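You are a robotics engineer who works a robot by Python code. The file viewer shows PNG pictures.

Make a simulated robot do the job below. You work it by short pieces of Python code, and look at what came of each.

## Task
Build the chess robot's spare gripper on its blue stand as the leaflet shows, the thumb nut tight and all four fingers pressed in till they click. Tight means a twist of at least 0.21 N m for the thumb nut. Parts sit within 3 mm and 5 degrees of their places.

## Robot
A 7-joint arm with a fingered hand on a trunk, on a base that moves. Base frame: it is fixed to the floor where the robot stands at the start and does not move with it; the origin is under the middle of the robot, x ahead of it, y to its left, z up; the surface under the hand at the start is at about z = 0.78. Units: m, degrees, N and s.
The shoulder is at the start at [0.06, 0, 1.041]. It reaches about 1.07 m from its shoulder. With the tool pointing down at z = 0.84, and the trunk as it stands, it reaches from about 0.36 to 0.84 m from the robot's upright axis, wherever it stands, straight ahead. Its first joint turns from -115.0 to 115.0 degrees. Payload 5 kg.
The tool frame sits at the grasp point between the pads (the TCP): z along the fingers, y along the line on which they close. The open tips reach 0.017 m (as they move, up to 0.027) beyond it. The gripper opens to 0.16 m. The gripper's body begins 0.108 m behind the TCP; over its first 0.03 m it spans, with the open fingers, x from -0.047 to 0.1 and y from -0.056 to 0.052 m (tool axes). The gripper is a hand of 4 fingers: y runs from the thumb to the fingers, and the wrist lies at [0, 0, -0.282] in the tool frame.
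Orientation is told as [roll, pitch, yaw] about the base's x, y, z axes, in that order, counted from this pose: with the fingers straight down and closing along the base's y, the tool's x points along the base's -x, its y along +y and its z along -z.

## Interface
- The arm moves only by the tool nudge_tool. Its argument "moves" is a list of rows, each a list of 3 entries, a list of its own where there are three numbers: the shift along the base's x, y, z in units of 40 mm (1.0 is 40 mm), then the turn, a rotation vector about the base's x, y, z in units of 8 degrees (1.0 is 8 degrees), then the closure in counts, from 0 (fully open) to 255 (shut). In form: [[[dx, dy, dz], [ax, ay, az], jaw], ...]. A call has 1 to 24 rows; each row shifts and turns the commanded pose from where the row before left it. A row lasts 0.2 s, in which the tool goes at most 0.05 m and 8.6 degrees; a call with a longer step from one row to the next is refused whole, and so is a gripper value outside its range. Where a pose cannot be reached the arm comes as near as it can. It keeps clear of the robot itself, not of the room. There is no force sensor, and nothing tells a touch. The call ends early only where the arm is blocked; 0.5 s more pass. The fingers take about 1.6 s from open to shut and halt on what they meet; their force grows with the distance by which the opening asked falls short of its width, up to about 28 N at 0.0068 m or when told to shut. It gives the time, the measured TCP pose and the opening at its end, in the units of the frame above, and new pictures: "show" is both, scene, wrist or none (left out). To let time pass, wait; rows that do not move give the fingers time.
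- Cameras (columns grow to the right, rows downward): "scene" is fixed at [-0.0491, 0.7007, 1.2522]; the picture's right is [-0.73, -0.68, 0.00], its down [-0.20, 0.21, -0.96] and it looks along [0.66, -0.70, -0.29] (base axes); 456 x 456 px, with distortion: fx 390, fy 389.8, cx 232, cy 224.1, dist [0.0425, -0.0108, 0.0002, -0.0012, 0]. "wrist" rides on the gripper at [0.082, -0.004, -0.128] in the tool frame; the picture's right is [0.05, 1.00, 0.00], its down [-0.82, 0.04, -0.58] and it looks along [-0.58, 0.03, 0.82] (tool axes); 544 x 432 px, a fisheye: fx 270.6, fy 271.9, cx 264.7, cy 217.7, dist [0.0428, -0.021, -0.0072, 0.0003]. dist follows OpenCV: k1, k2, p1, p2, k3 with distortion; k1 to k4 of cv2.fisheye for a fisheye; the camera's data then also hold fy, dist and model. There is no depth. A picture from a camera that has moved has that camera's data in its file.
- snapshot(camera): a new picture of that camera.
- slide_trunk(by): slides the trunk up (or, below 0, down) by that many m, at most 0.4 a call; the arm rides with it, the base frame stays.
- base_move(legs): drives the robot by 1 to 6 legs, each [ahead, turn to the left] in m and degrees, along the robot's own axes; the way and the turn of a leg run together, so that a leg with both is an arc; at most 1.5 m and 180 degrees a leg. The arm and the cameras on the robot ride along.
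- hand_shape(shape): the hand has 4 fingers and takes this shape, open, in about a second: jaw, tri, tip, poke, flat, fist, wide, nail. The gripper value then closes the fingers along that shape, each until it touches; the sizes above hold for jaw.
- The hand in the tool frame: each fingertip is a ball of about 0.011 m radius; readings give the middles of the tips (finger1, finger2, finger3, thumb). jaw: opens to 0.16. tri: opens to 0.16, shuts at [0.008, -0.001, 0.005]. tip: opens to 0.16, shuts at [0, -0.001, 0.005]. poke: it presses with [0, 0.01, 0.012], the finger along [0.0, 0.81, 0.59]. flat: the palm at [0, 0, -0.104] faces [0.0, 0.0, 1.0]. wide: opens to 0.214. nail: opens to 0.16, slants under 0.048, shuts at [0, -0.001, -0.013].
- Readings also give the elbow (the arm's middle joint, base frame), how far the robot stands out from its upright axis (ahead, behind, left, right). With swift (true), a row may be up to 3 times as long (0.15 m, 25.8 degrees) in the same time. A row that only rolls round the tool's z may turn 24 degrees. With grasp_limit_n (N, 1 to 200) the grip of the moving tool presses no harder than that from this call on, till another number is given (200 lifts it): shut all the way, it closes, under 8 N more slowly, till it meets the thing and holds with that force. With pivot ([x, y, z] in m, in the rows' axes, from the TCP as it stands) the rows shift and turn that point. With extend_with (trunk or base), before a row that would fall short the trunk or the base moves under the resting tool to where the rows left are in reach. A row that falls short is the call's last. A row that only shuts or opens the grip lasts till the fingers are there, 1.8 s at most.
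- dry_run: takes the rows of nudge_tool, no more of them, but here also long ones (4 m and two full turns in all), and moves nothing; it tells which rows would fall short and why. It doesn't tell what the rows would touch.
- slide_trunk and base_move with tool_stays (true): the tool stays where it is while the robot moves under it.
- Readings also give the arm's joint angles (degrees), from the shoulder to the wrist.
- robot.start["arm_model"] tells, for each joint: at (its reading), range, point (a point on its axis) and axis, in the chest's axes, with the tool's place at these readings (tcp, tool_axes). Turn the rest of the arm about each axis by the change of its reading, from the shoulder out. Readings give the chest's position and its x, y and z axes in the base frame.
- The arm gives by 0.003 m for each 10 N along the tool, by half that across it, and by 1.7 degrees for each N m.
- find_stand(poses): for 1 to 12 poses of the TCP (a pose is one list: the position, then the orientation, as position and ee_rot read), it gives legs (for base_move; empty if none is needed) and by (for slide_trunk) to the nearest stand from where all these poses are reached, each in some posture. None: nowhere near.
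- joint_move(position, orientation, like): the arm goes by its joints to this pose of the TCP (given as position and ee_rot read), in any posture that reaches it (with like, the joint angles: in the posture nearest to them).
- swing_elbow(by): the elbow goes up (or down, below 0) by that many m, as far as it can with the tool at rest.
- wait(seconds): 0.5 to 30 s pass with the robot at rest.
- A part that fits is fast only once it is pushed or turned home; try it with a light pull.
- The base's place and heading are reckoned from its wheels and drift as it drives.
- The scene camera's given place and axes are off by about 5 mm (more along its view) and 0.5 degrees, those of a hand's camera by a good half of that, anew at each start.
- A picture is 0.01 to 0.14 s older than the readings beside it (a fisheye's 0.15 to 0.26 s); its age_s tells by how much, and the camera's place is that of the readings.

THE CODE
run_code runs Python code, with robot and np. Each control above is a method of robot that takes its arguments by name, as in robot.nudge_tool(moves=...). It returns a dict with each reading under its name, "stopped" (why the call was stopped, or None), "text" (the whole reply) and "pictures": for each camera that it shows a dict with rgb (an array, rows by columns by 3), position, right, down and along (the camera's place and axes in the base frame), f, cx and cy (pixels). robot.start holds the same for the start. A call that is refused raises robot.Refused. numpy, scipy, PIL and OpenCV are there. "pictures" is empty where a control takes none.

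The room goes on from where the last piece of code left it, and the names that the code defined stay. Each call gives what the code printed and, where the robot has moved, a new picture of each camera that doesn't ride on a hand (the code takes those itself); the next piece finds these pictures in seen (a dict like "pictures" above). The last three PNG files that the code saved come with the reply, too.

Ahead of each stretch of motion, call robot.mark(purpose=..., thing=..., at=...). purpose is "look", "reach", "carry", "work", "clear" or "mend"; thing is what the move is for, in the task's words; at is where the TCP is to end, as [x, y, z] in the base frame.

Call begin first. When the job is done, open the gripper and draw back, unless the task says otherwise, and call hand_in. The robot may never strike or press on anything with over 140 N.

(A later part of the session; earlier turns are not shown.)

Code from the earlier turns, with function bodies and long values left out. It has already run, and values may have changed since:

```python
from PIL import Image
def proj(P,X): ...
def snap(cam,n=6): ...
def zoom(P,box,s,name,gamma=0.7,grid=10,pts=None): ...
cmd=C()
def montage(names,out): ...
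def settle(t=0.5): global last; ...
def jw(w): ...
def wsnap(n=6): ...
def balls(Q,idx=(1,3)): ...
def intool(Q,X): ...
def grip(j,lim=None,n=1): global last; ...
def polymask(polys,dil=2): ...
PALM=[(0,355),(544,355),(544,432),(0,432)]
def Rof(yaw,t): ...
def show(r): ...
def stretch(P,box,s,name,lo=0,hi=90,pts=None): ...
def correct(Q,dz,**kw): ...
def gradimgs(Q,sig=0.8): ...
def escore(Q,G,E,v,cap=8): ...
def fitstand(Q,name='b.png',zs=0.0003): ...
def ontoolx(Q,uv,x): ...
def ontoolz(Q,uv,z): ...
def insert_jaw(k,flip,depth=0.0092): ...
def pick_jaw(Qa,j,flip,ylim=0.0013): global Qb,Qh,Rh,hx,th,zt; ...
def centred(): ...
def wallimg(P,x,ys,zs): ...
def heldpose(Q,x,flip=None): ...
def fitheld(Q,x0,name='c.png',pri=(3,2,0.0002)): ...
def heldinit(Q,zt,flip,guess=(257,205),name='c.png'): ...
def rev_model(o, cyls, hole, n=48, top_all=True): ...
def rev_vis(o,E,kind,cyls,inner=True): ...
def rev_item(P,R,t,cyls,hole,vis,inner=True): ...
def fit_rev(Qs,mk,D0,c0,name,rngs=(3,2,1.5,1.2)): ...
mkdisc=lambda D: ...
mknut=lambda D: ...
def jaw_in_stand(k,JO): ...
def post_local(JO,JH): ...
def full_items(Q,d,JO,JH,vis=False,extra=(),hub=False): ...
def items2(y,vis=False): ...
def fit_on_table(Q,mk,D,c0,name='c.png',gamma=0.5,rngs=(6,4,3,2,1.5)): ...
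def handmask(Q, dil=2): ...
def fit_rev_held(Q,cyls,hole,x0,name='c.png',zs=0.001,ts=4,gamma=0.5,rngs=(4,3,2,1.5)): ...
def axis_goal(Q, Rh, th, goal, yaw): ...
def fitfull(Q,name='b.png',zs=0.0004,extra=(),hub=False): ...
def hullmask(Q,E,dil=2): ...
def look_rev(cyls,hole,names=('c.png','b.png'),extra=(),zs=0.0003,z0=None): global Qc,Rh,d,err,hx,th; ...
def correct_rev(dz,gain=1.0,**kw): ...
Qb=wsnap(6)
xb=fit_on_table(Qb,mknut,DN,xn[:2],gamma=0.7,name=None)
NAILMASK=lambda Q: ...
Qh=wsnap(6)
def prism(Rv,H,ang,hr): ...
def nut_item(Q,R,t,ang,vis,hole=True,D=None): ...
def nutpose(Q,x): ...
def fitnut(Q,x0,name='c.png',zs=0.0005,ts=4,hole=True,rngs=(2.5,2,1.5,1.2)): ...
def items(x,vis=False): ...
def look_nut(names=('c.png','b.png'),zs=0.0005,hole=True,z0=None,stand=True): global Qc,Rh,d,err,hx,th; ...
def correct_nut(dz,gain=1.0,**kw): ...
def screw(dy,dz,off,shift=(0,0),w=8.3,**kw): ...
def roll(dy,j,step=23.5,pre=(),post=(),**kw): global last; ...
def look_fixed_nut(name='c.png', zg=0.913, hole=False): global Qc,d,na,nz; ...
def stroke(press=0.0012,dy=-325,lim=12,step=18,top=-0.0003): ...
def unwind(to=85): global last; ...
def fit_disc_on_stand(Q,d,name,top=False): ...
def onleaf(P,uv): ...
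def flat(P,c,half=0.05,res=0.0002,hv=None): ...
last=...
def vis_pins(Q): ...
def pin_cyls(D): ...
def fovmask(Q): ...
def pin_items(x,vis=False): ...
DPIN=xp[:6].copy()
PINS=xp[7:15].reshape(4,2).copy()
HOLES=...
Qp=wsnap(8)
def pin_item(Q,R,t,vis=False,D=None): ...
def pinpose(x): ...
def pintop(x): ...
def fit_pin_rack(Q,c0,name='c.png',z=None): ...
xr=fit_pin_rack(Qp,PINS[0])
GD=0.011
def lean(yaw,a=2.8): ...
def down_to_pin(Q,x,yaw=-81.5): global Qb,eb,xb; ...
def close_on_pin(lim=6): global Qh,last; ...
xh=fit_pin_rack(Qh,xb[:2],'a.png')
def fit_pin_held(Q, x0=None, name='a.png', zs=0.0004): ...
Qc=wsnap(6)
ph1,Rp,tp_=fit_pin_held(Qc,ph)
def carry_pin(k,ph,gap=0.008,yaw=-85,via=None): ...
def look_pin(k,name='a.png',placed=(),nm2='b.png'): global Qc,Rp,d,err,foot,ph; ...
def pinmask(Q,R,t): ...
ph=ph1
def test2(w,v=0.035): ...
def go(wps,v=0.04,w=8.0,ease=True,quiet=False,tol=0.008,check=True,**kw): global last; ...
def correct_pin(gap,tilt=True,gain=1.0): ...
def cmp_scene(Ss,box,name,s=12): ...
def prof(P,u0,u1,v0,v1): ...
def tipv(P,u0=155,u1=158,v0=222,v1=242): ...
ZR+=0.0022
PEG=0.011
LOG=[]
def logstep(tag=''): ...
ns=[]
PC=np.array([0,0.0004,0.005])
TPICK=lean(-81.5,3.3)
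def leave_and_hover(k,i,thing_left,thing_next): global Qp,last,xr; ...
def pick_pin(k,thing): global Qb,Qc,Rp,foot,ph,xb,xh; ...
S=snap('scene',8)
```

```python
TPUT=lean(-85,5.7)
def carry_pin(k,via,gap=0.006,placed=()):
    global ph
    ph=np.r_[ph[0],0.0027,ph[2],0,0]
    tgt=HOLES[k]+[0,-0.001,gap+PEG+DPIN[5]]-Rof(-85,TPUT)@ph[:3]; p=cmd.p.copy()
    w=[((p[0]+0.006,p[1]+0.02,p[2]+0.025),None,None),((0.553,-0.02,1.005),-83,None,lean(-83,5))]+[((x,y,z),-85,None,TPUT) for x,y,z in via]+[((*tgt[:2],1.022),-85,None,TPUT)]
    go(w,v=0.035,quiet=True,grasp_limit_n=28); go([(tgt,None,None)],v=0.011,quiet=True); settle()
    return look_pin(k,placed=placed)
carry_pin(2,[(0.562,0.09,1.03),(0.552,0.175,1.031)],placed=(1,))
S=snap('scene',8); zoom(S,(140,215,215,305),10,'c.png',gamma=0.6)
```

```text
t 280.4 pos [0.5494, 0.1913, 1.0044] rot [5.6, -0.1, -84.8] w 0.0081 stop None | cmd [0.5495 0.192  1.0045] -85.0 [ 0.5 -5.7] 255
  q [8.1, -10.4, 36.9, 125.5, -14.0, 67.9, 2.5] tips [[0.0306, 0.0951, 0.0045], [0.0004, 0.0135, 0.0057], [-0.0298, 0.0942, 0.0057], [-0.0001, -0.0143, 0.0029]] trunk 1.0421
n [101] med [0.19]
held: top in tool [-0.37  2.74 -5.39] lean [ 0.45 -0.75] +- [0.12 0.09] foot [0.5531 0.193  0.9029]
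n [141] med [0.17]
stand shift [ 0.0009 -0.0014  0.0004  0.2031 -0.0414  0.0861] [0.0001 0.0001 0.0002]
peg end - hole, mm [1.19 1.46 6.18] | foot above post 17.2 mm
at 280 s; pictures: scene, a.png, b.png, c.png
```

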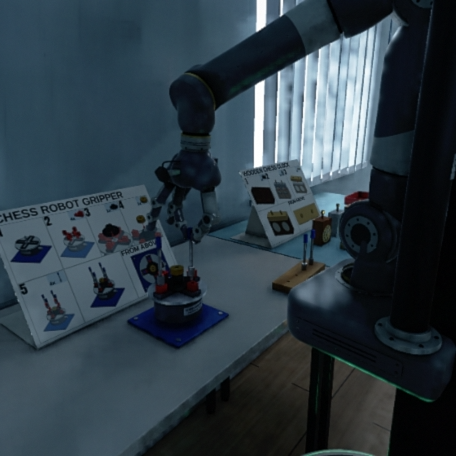

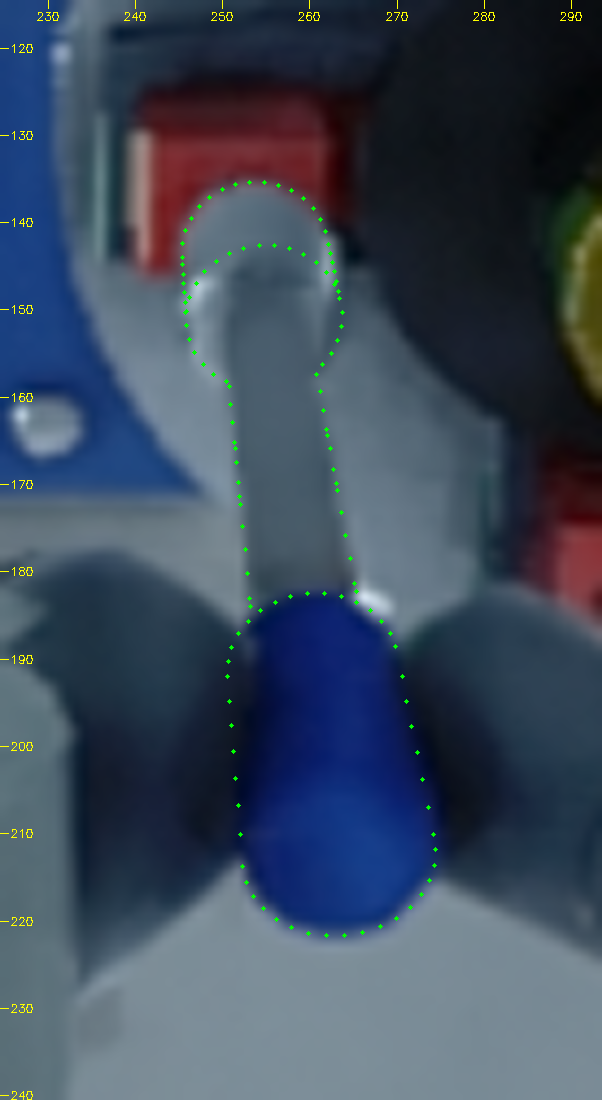

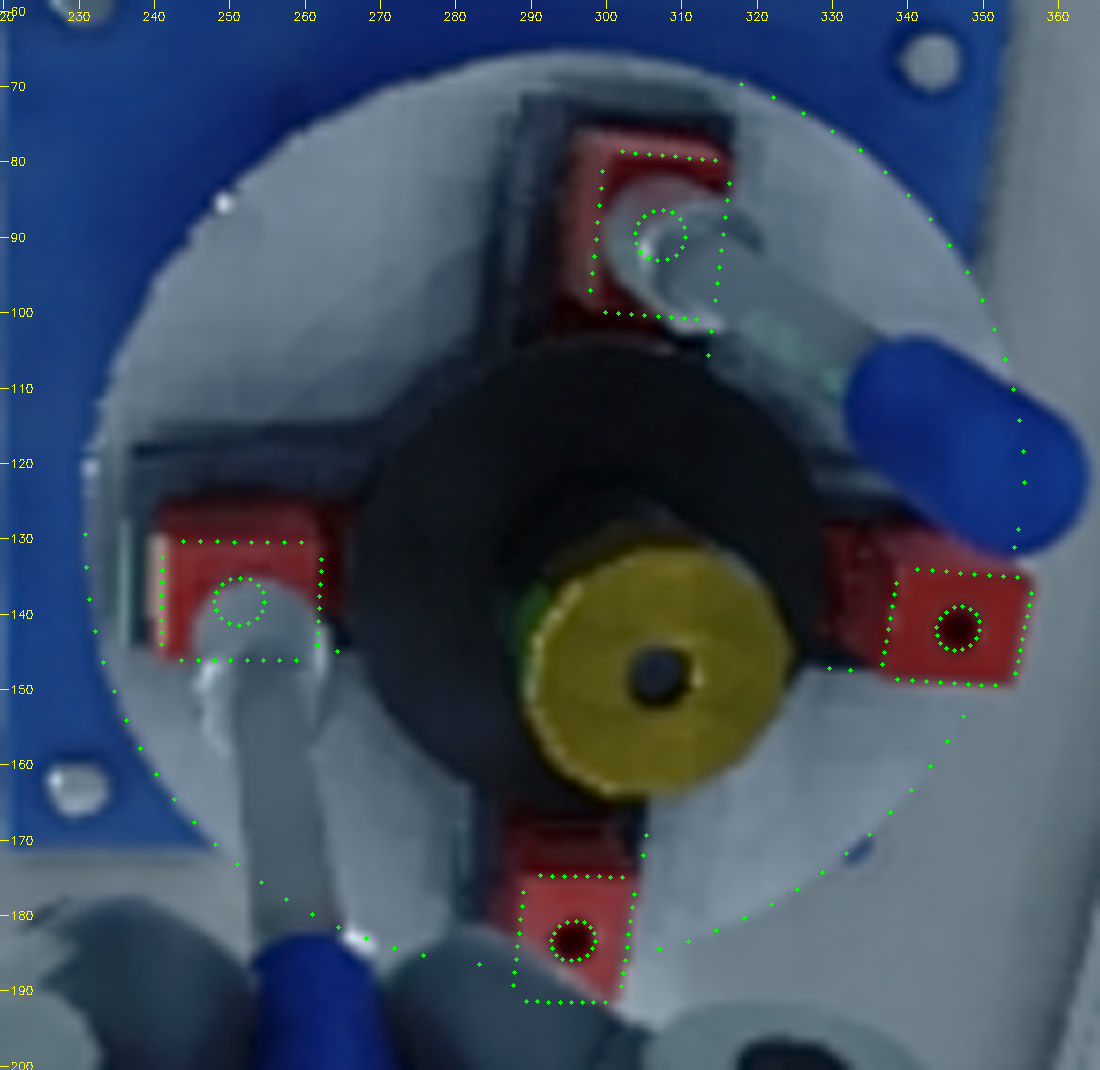

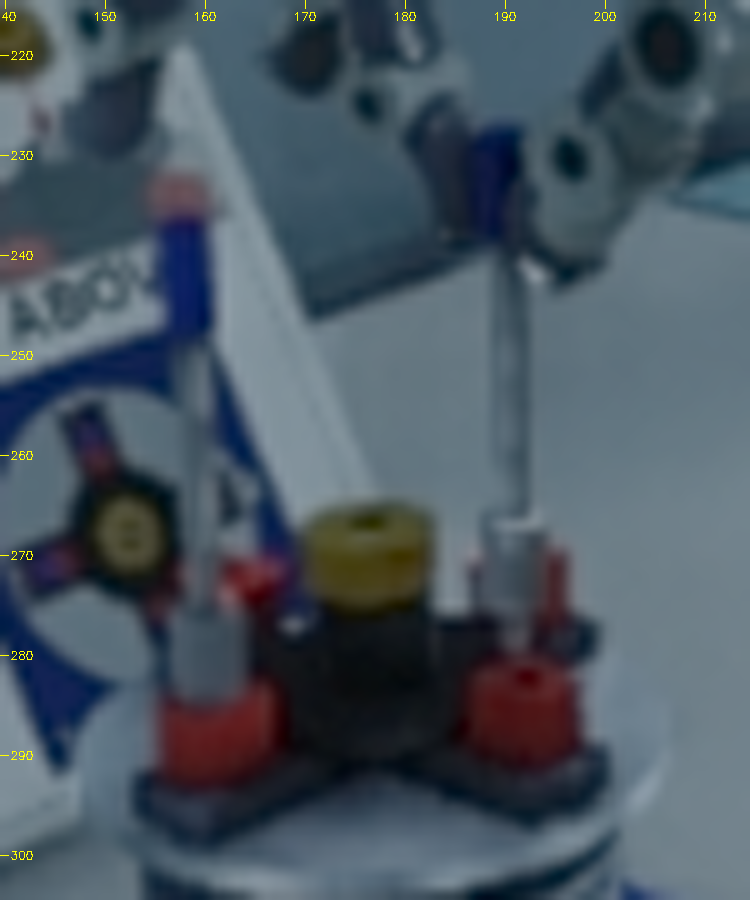

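```python
ph[3]-=0.2
correct_pin(0.0022)
look_pin(2,placed=(1,))
S=snap('scene',8); zoom(S,(172,255,212,300),18,'c.png',gamma=0.6)
```

```text
shift mm [ 0.29 -0.96 -3.93] tilt [-0.25  0.75]
t 281.7 pos [0.5489, 0.1921, 1.0002] rot [5.0, -0.1, -84.8] w 0.0081 stop None | cmd [0.5498 0.191  1.0006] -85.0 [ 0.2 -4.9] 255
  q [8.1, -9.6, 37.0, 125.5, -14.1, 67.8, 2.6] tips [[0.0306, 0.0951, 0.0045], [0.0004, 0.0135, 0.0057], [-0.0298, 0.0942, 0.0057], [-0.0001, -0.0143, 0.0029]] trunk 1.0421
n [103] med [0.22]
held: top in tool [-0.4   2.68 -5.34] lean [ 0.45 -0.12] +- [0.12 0.09] foot [0.5509 0.193  0.8983]
n [140] med [0.2]
stand shift [-0.0004 -0.0011  0.0003  0.3771  0.0649  0.1183] [0.0001 0.0001 0.0002]
peg end - hole, mm [0.21 1.23 1.63] | foot above post 12.6 mm
at 282 s; pictures: scene, a.png, b.png, c.png
```

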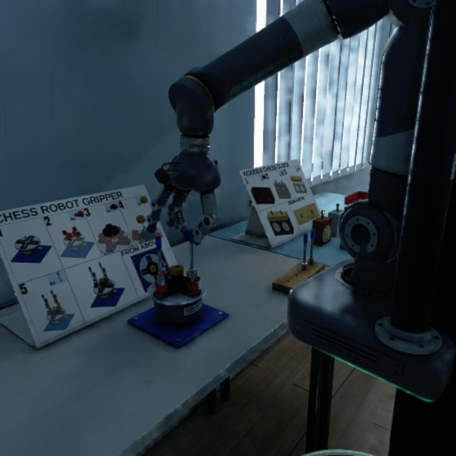

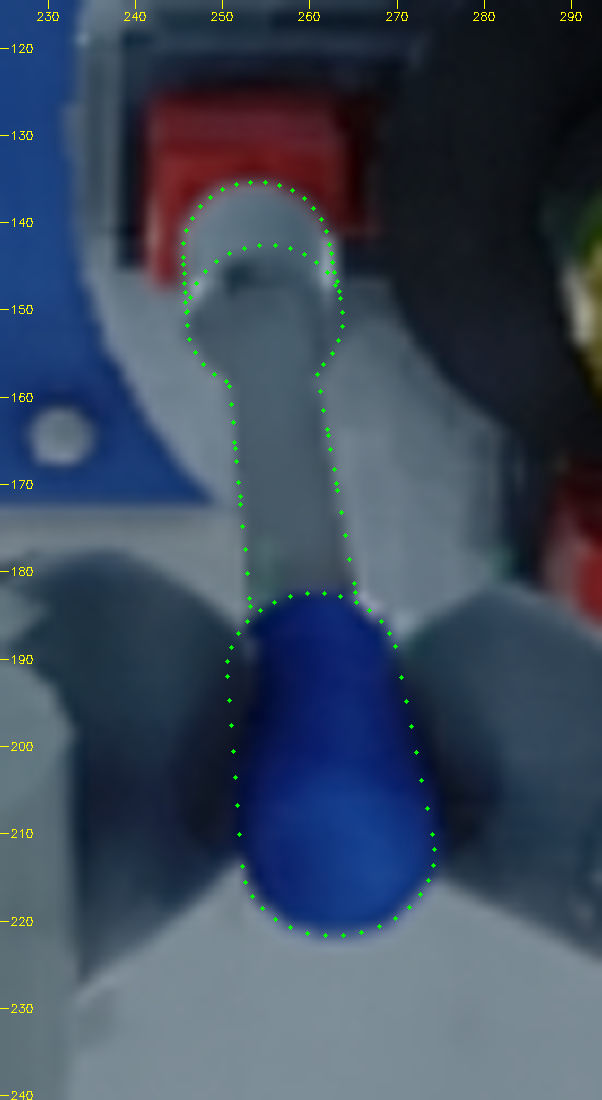

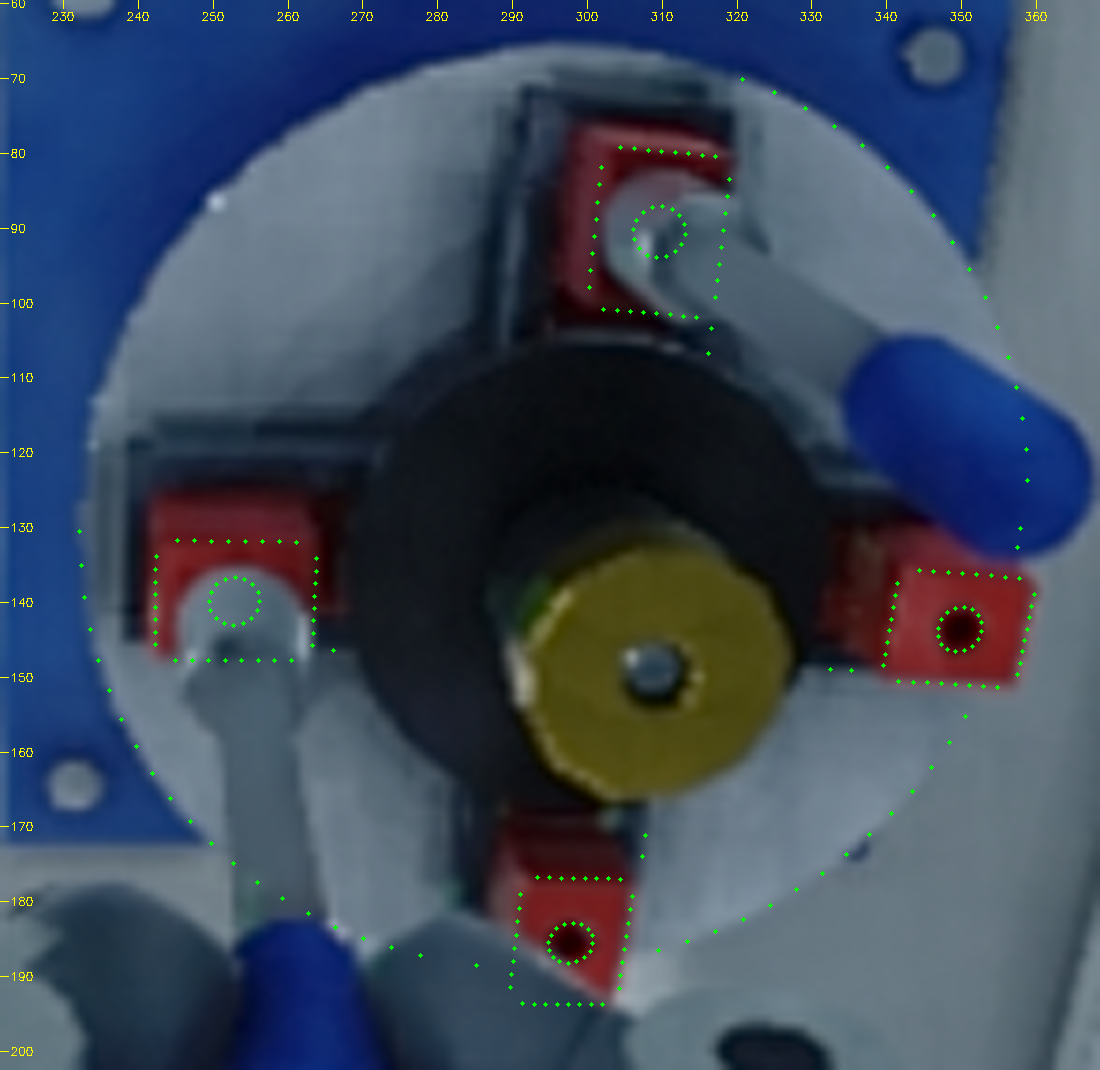

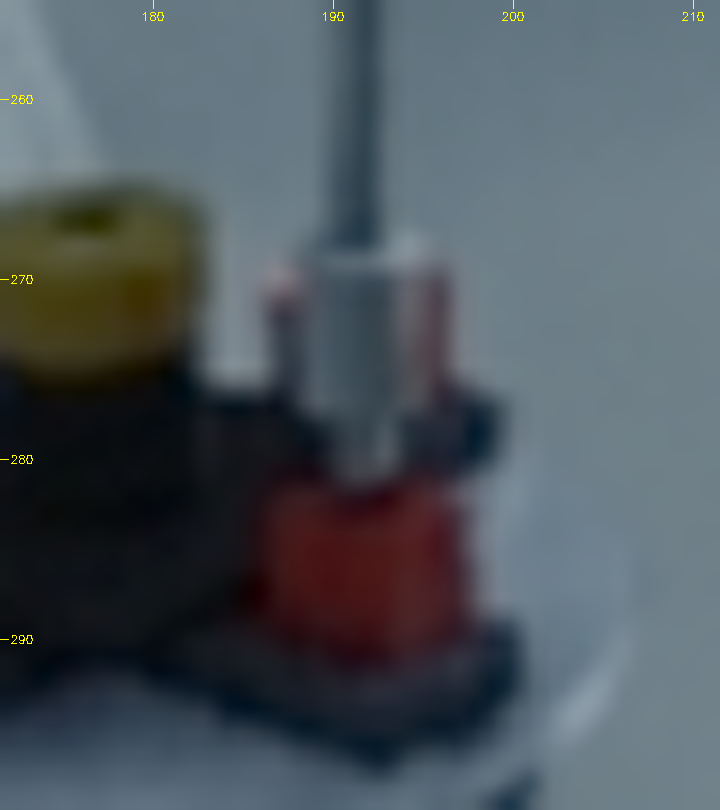

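```python
BIAS=np.array([0,0.0003])
def trim():
    s=np.r_[-(err[:2]-BIAS),0]; print('trim',s*1000); go([(cmd.p+s,None,None)],quiet=True,check=False); settle()
def logstep(tag=''):
    Q=wsnap(4); S=snap('scene',6); LOG.append((cmd.p[2],Q,S))
    print(tag,'cmd %.4f tcp %.4f give %.1f'%(cmd.p[2],Q['tp'][2],(Q['tp'][2]-cmd.p[2])*1000),'xy',np.round(Q['tp'][:2],4),'w',last['width'],'thumb',np.round(Q['tips'][3]*1000,1),'f',np.round(Q['tips'][1]*1000,1)); return Q['tp'][2]-cmd.p[2]
def enter(k,thing,placed):
    global gap0
    robot.mark(purpose='work',thing=thing,at=[*map(float,HOLES[k,:2]),0.985])
    s=np.r_[-0.7*(err[:2]-BIAS),0]; dz=err[2]+0.0045
    go([(cmd.p+s+[0,0,-0.0015],None,None),(cmd.p+s+[0,0,-dz],None,None)],v=0.003,quiet=True,check=False)
    g=logstep('entered'); look_pin(k,placed=placed); return g
trim(); look_pin(2,placed=(1,))
if np.linalg.norm(err[:2]-BIAS)<0.0006:
    enter(2,'second finger',(1,))
S=snap('scene',8); zoom(S,(172,255,212,300),18,'c.png',gamma=0.6)
```

```text
trim [-0.2062 -0.9312  0.    ]
t 282.6 pos [0.5489, 0.1909, 1.0] rot [5.0, -0.1, -84.8] w 0.0081 stop None | cmd [0.5496 0.1901 1.0006] -85.0 [ 0.2 -4.9] 255
  q [8.2, -9.7, 36.8, 125.6, -14.1, 67.8, 2.4] tips [[0.0306, 0.0951, 0.0045], [0.0004, 0.0135, 0.0057], [-0.0298, 0.0942, 0.0057], [-0.0001, -0.0143, 0.0029]] trunk 1.0421
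n [101] med [0.25]
held: top in tool [-0.27  2.71 -5.41] lean [ 0.39 -0.23] +- [0.12 0.09] foot [0.5518 0.1912 0.8978]
n [147] med [0.19]
stand shift [ 0.0003 -0.0013  0.0003  0.2535  0.0088  0.0263] [0.0001 0.0001 0.0002]
peg end - hole, mm [ 0.4  -0.41  1.16] | foot above post 12.2 mm
at 283 s; pictures: scene, a.png, b.png, c.png
```

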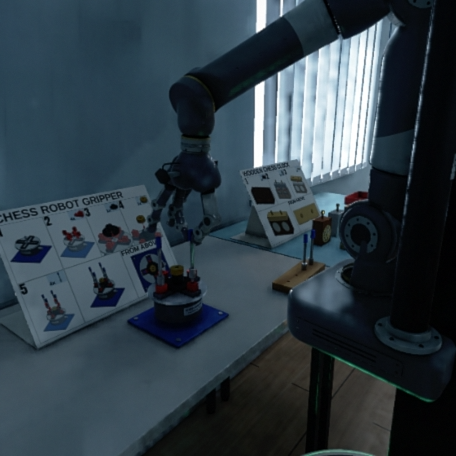

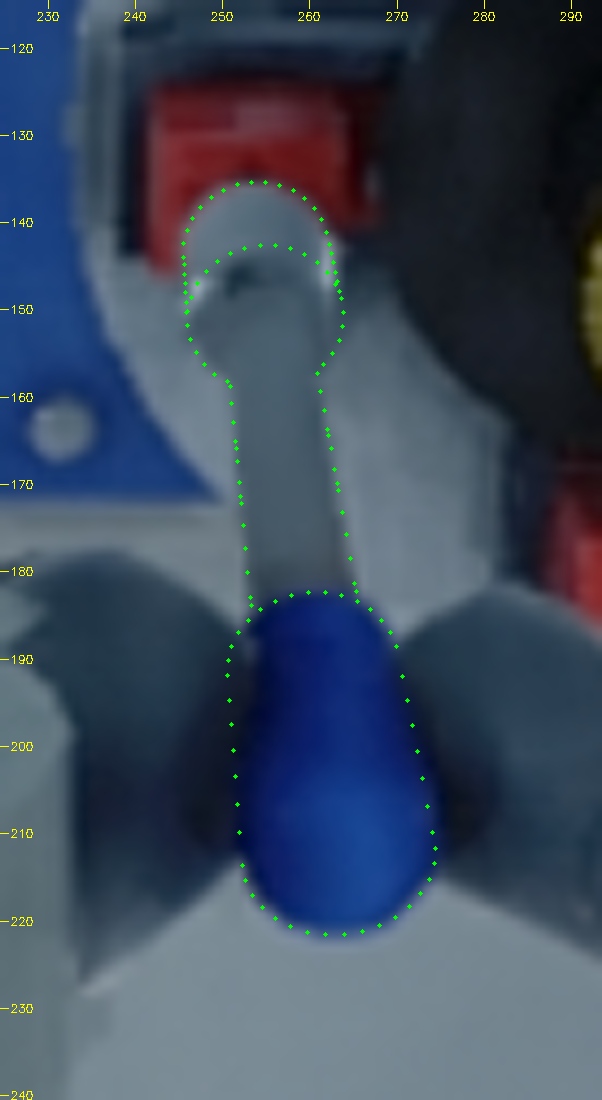

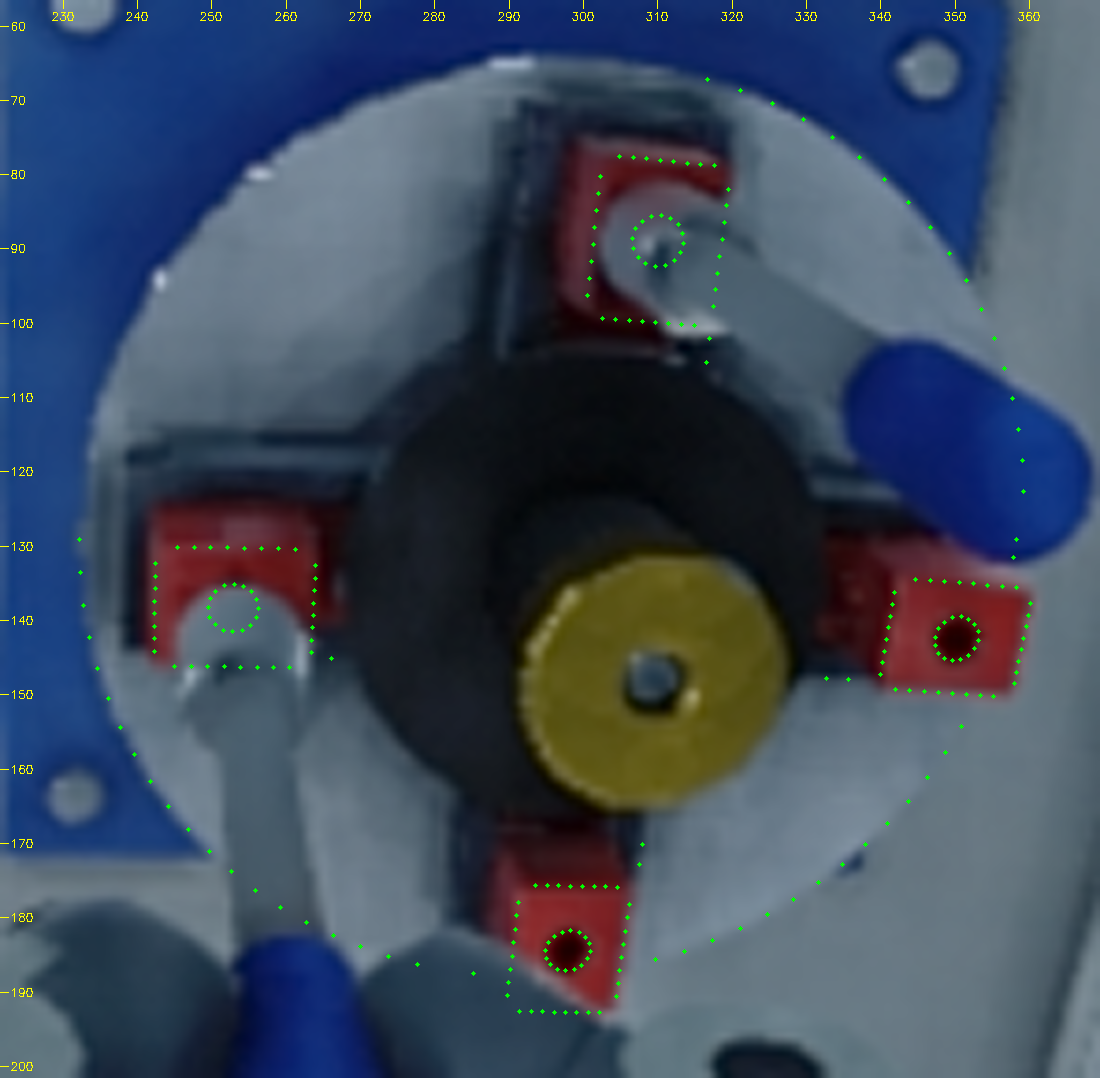

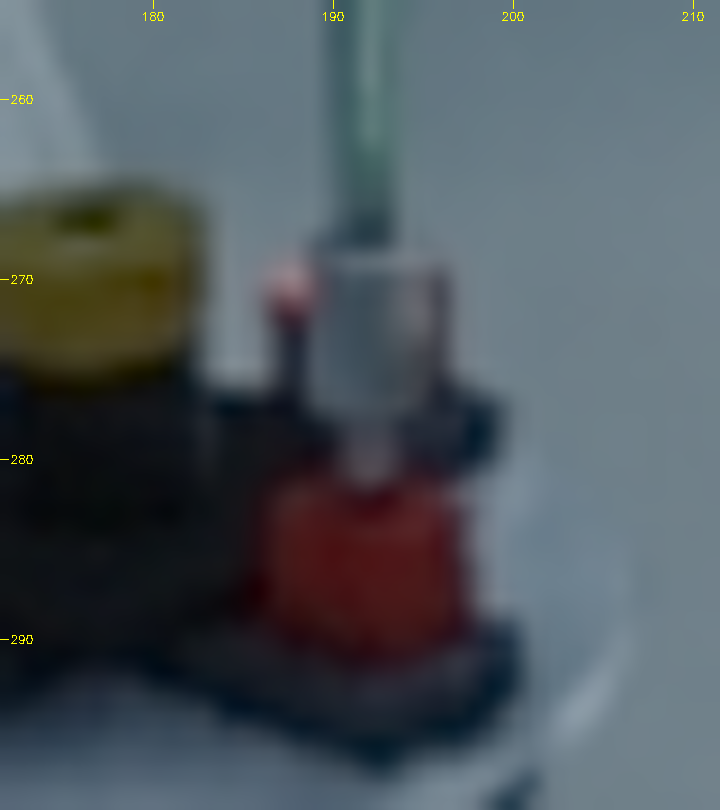

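```python
enter(2,'second finger',(1,))
S=snap('scene',8); zoom(S,(172,255,212,300),18,'c.png',gamma=0.6)
```

```text
entered cmd 0.9949 tcp 0.9945 give -0.4 xy [0.549 0.192] w 0.0081 thumb [ -0.1 -14.3   2.9] f [ 0.4 13.5  5.7]
n [102] med [0.15]
held: top in tool [-0.16  2.77 -5.42] lean [0.12 0.02] +- [0.11 0.09] foot [0.5512 0.1923 0.8923]
n [140] med [0.16]
stand shift [ 0.0001 -0.0006 -0.0007  0.439   0.1147  0.0531] [0.0001 0.0001 0.0002]
peg end - hole, mm [-0.07  0.02 -3.33] | foot above post 7.7 mm
at 283 s; pictures: scene, a.png, b.png, c.png
```

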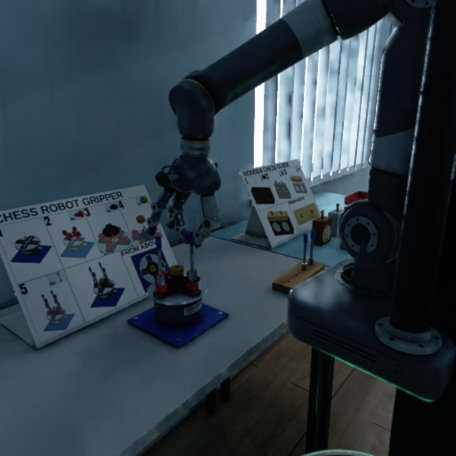

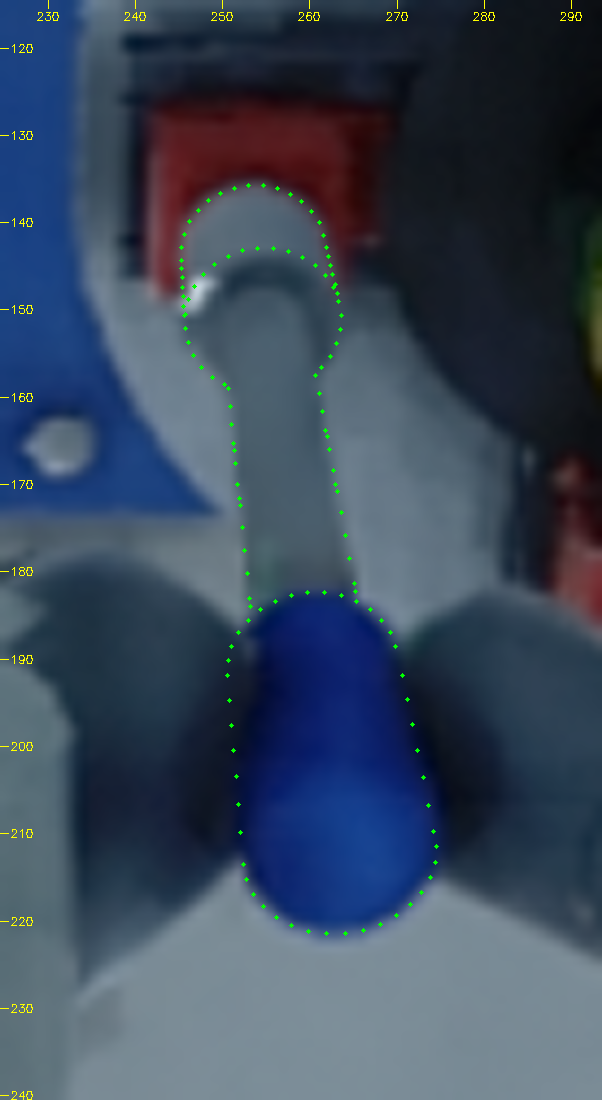

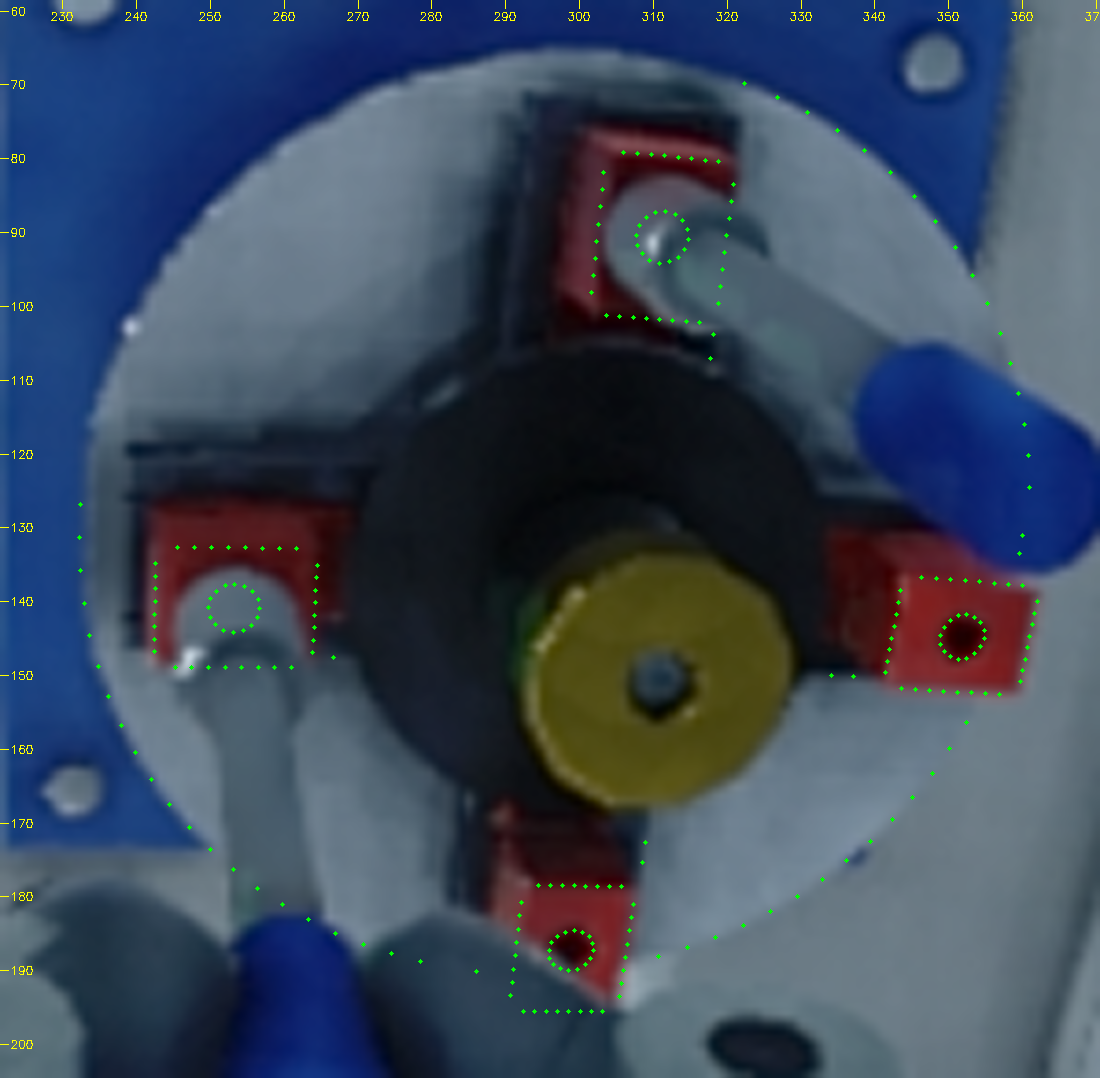

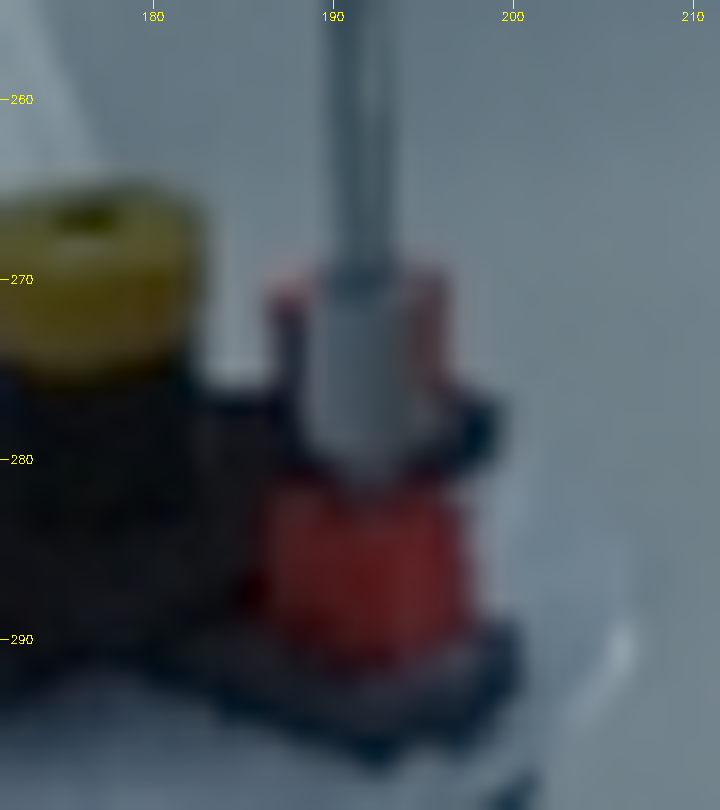

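```python
def press_and_pull(k,zp=0.9712):
    go([((*cmd.p[:2],0.984),None,None),((*cmd.p[:2],zp),None,None)],v=0.0035,quiet=True,tol=0.03,check=False); g=logstep('press')
    go([((*cmd.p[:2],0.9848),None,None)],v=0.005,quiet=True,tol=0.03,check=False); logstep('eased')
    grip(255,2.5)
    go([((*cmd.p[:2],0.9922),None,None)],v=0.002,quiet=True,tol=0.03,check=False); logstep('pull')
    u=proj(LOG[-1][2],[HOLES[k]+[0,0,-0.02],HOLES[k]+[0,0,0.125]]); box=(int(u[:,0].min()-11),int(u[1,1]),int(u[:,0].max()+12),int(u[0,1]+2))
    ns=[]
    for i,L in enumerate(LOG[-3:]): zoom(L[1],(232,115,282,235),6,f't{i}.png',gamma=0.6); ns.append(f't{i}.png')
    montage(ns,'b.png'); cmp_scene([L[2] for L in LOG[-3:]],box,'c.png',13); zoom(LOG[-1][1],(150,40,450,270),3.5,'a.png',gamma=0.6)
    for n in ('b.png','c.png'): Image.open(n).save(n)
press_and_pull(2)
```

```text
press cmd 0.9712 tcp 0.9830 give 11.8 xy [0.5497 0.1907] w 0.0106 thumb [ -0.1 -12.6   2. ] f [ 0.2 14.5  5.4]
eased cmd 0.9848 tcp 0.9843 give -0.5 xy [0.5485 0.1914] w 0.0097 thumb [  0.4 -14.7   3.1] f [ 0.2 14.5  5.4]
t 286.9 pos [0.5481, 0.1901, 0.9853] rot [5.0, 0.0, -84.7] w 0.0097 stop None | cmd [0.5493 0.1906 0.9848] -85.0 [ 0.2 -4.9] 255
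  q [7.9, -8.6, 37.2, 127.1, -13.8, 64.8, 4.2] tips [[0.0306, 0.0934, 0.0049], [-0.0002, 0.0152, 0.006], [-0.0288, 0.0929, 0.0048], [-0.0003, -0.0157, 0.003]] trunk 1.0426
pull cmd 0.9922 tcp 0.9915 give -0.7 xy [0.5485 0.1907] w 0.0083 thumb [  0.7 -15.    4. ] f [ 0.7 16.7  5.4]
at 288 s; pictures: scene, a.png, b.png, c.png
```

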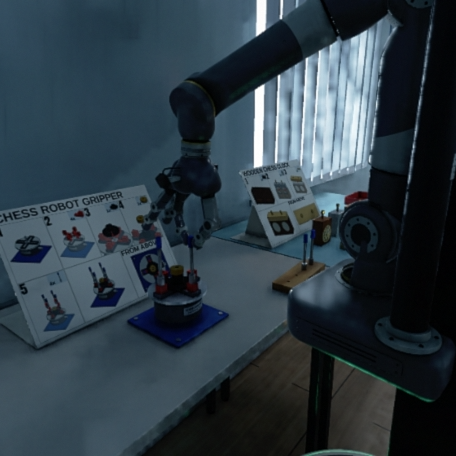

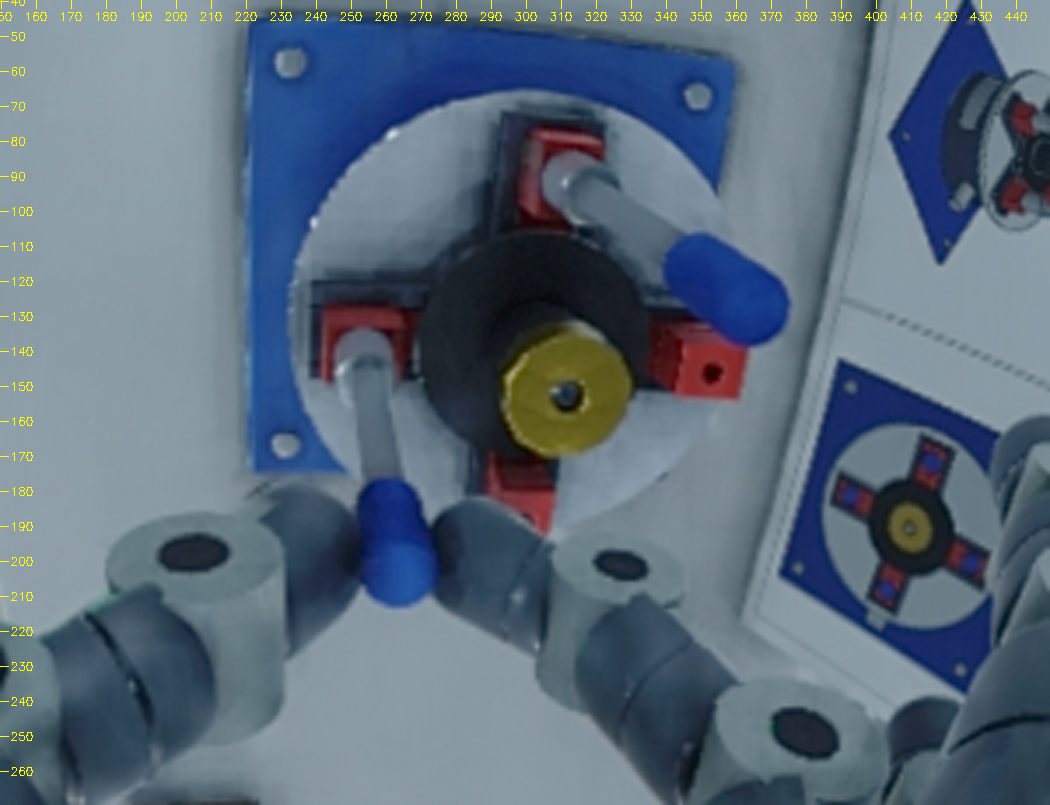

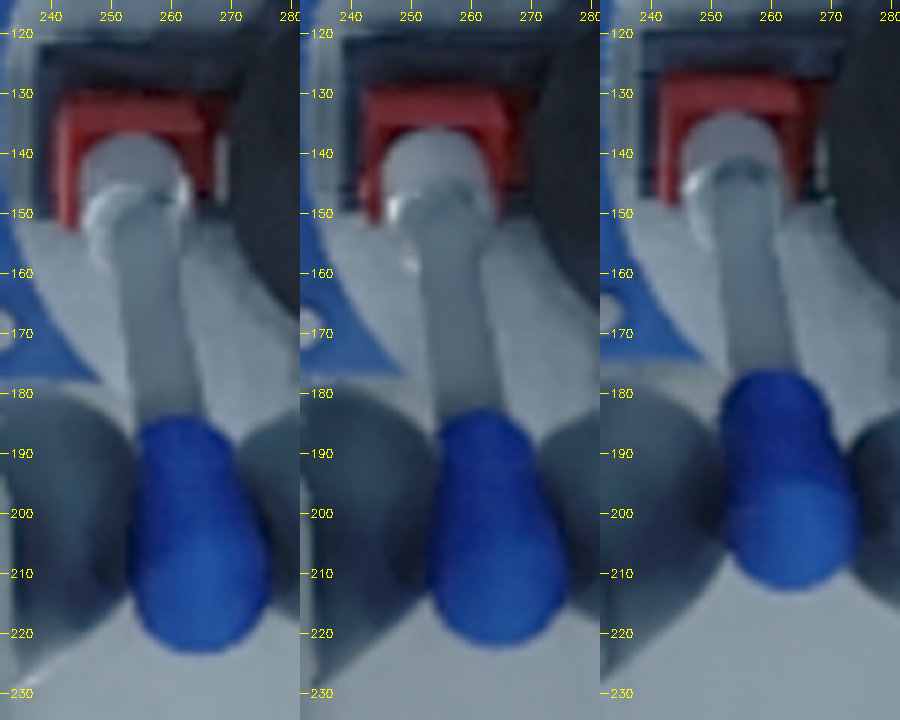

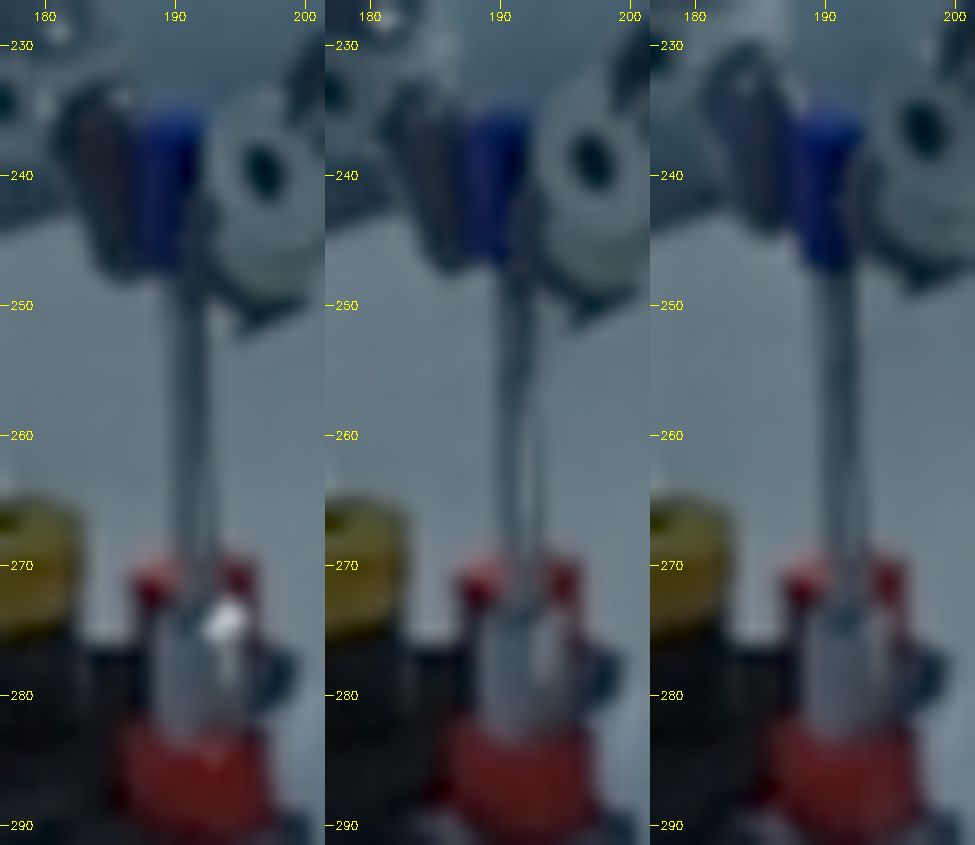

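```python
leave_and_hover(2,2,'second finger','third finger')
S=snap('scene',12); zoom(S,(140,222,215,305),11,'c.png',gamma=0.6); Ssecond=S
```

```text
t 293.6 pos [0.5192, -0.2114, 0.9313] rot [3.4, 0.1, -81.5] w 0.0308 stop None | cmd [ 0.5214 -0.2149  0.9303] -81.5 [ 0.5 -3.3] 204
  q [28.9, -2.9, -8.6, 131.8, -12.5, 57.1, -63.0] tips [[0.0304, 0.1238, -0.015], [0.0007, 0.0266, 0.0071], [-0.03, 0.1238, -0.0146], [0.0004, -0.0294, 0.0046]] trunk 1.042
n [123] med [0.27]
pin [ 0.5227 -0.2143  0.7983  0.1116 -0.1065] [0.0001 0.0002 0.0005 0.1436 0.0882] top [ 0.5225 -0.2145  0.9062] top in tool [-0.0042  0.0018  0.0254]
at 294 s; pictures: scene, a.png, b.png, c.png
```

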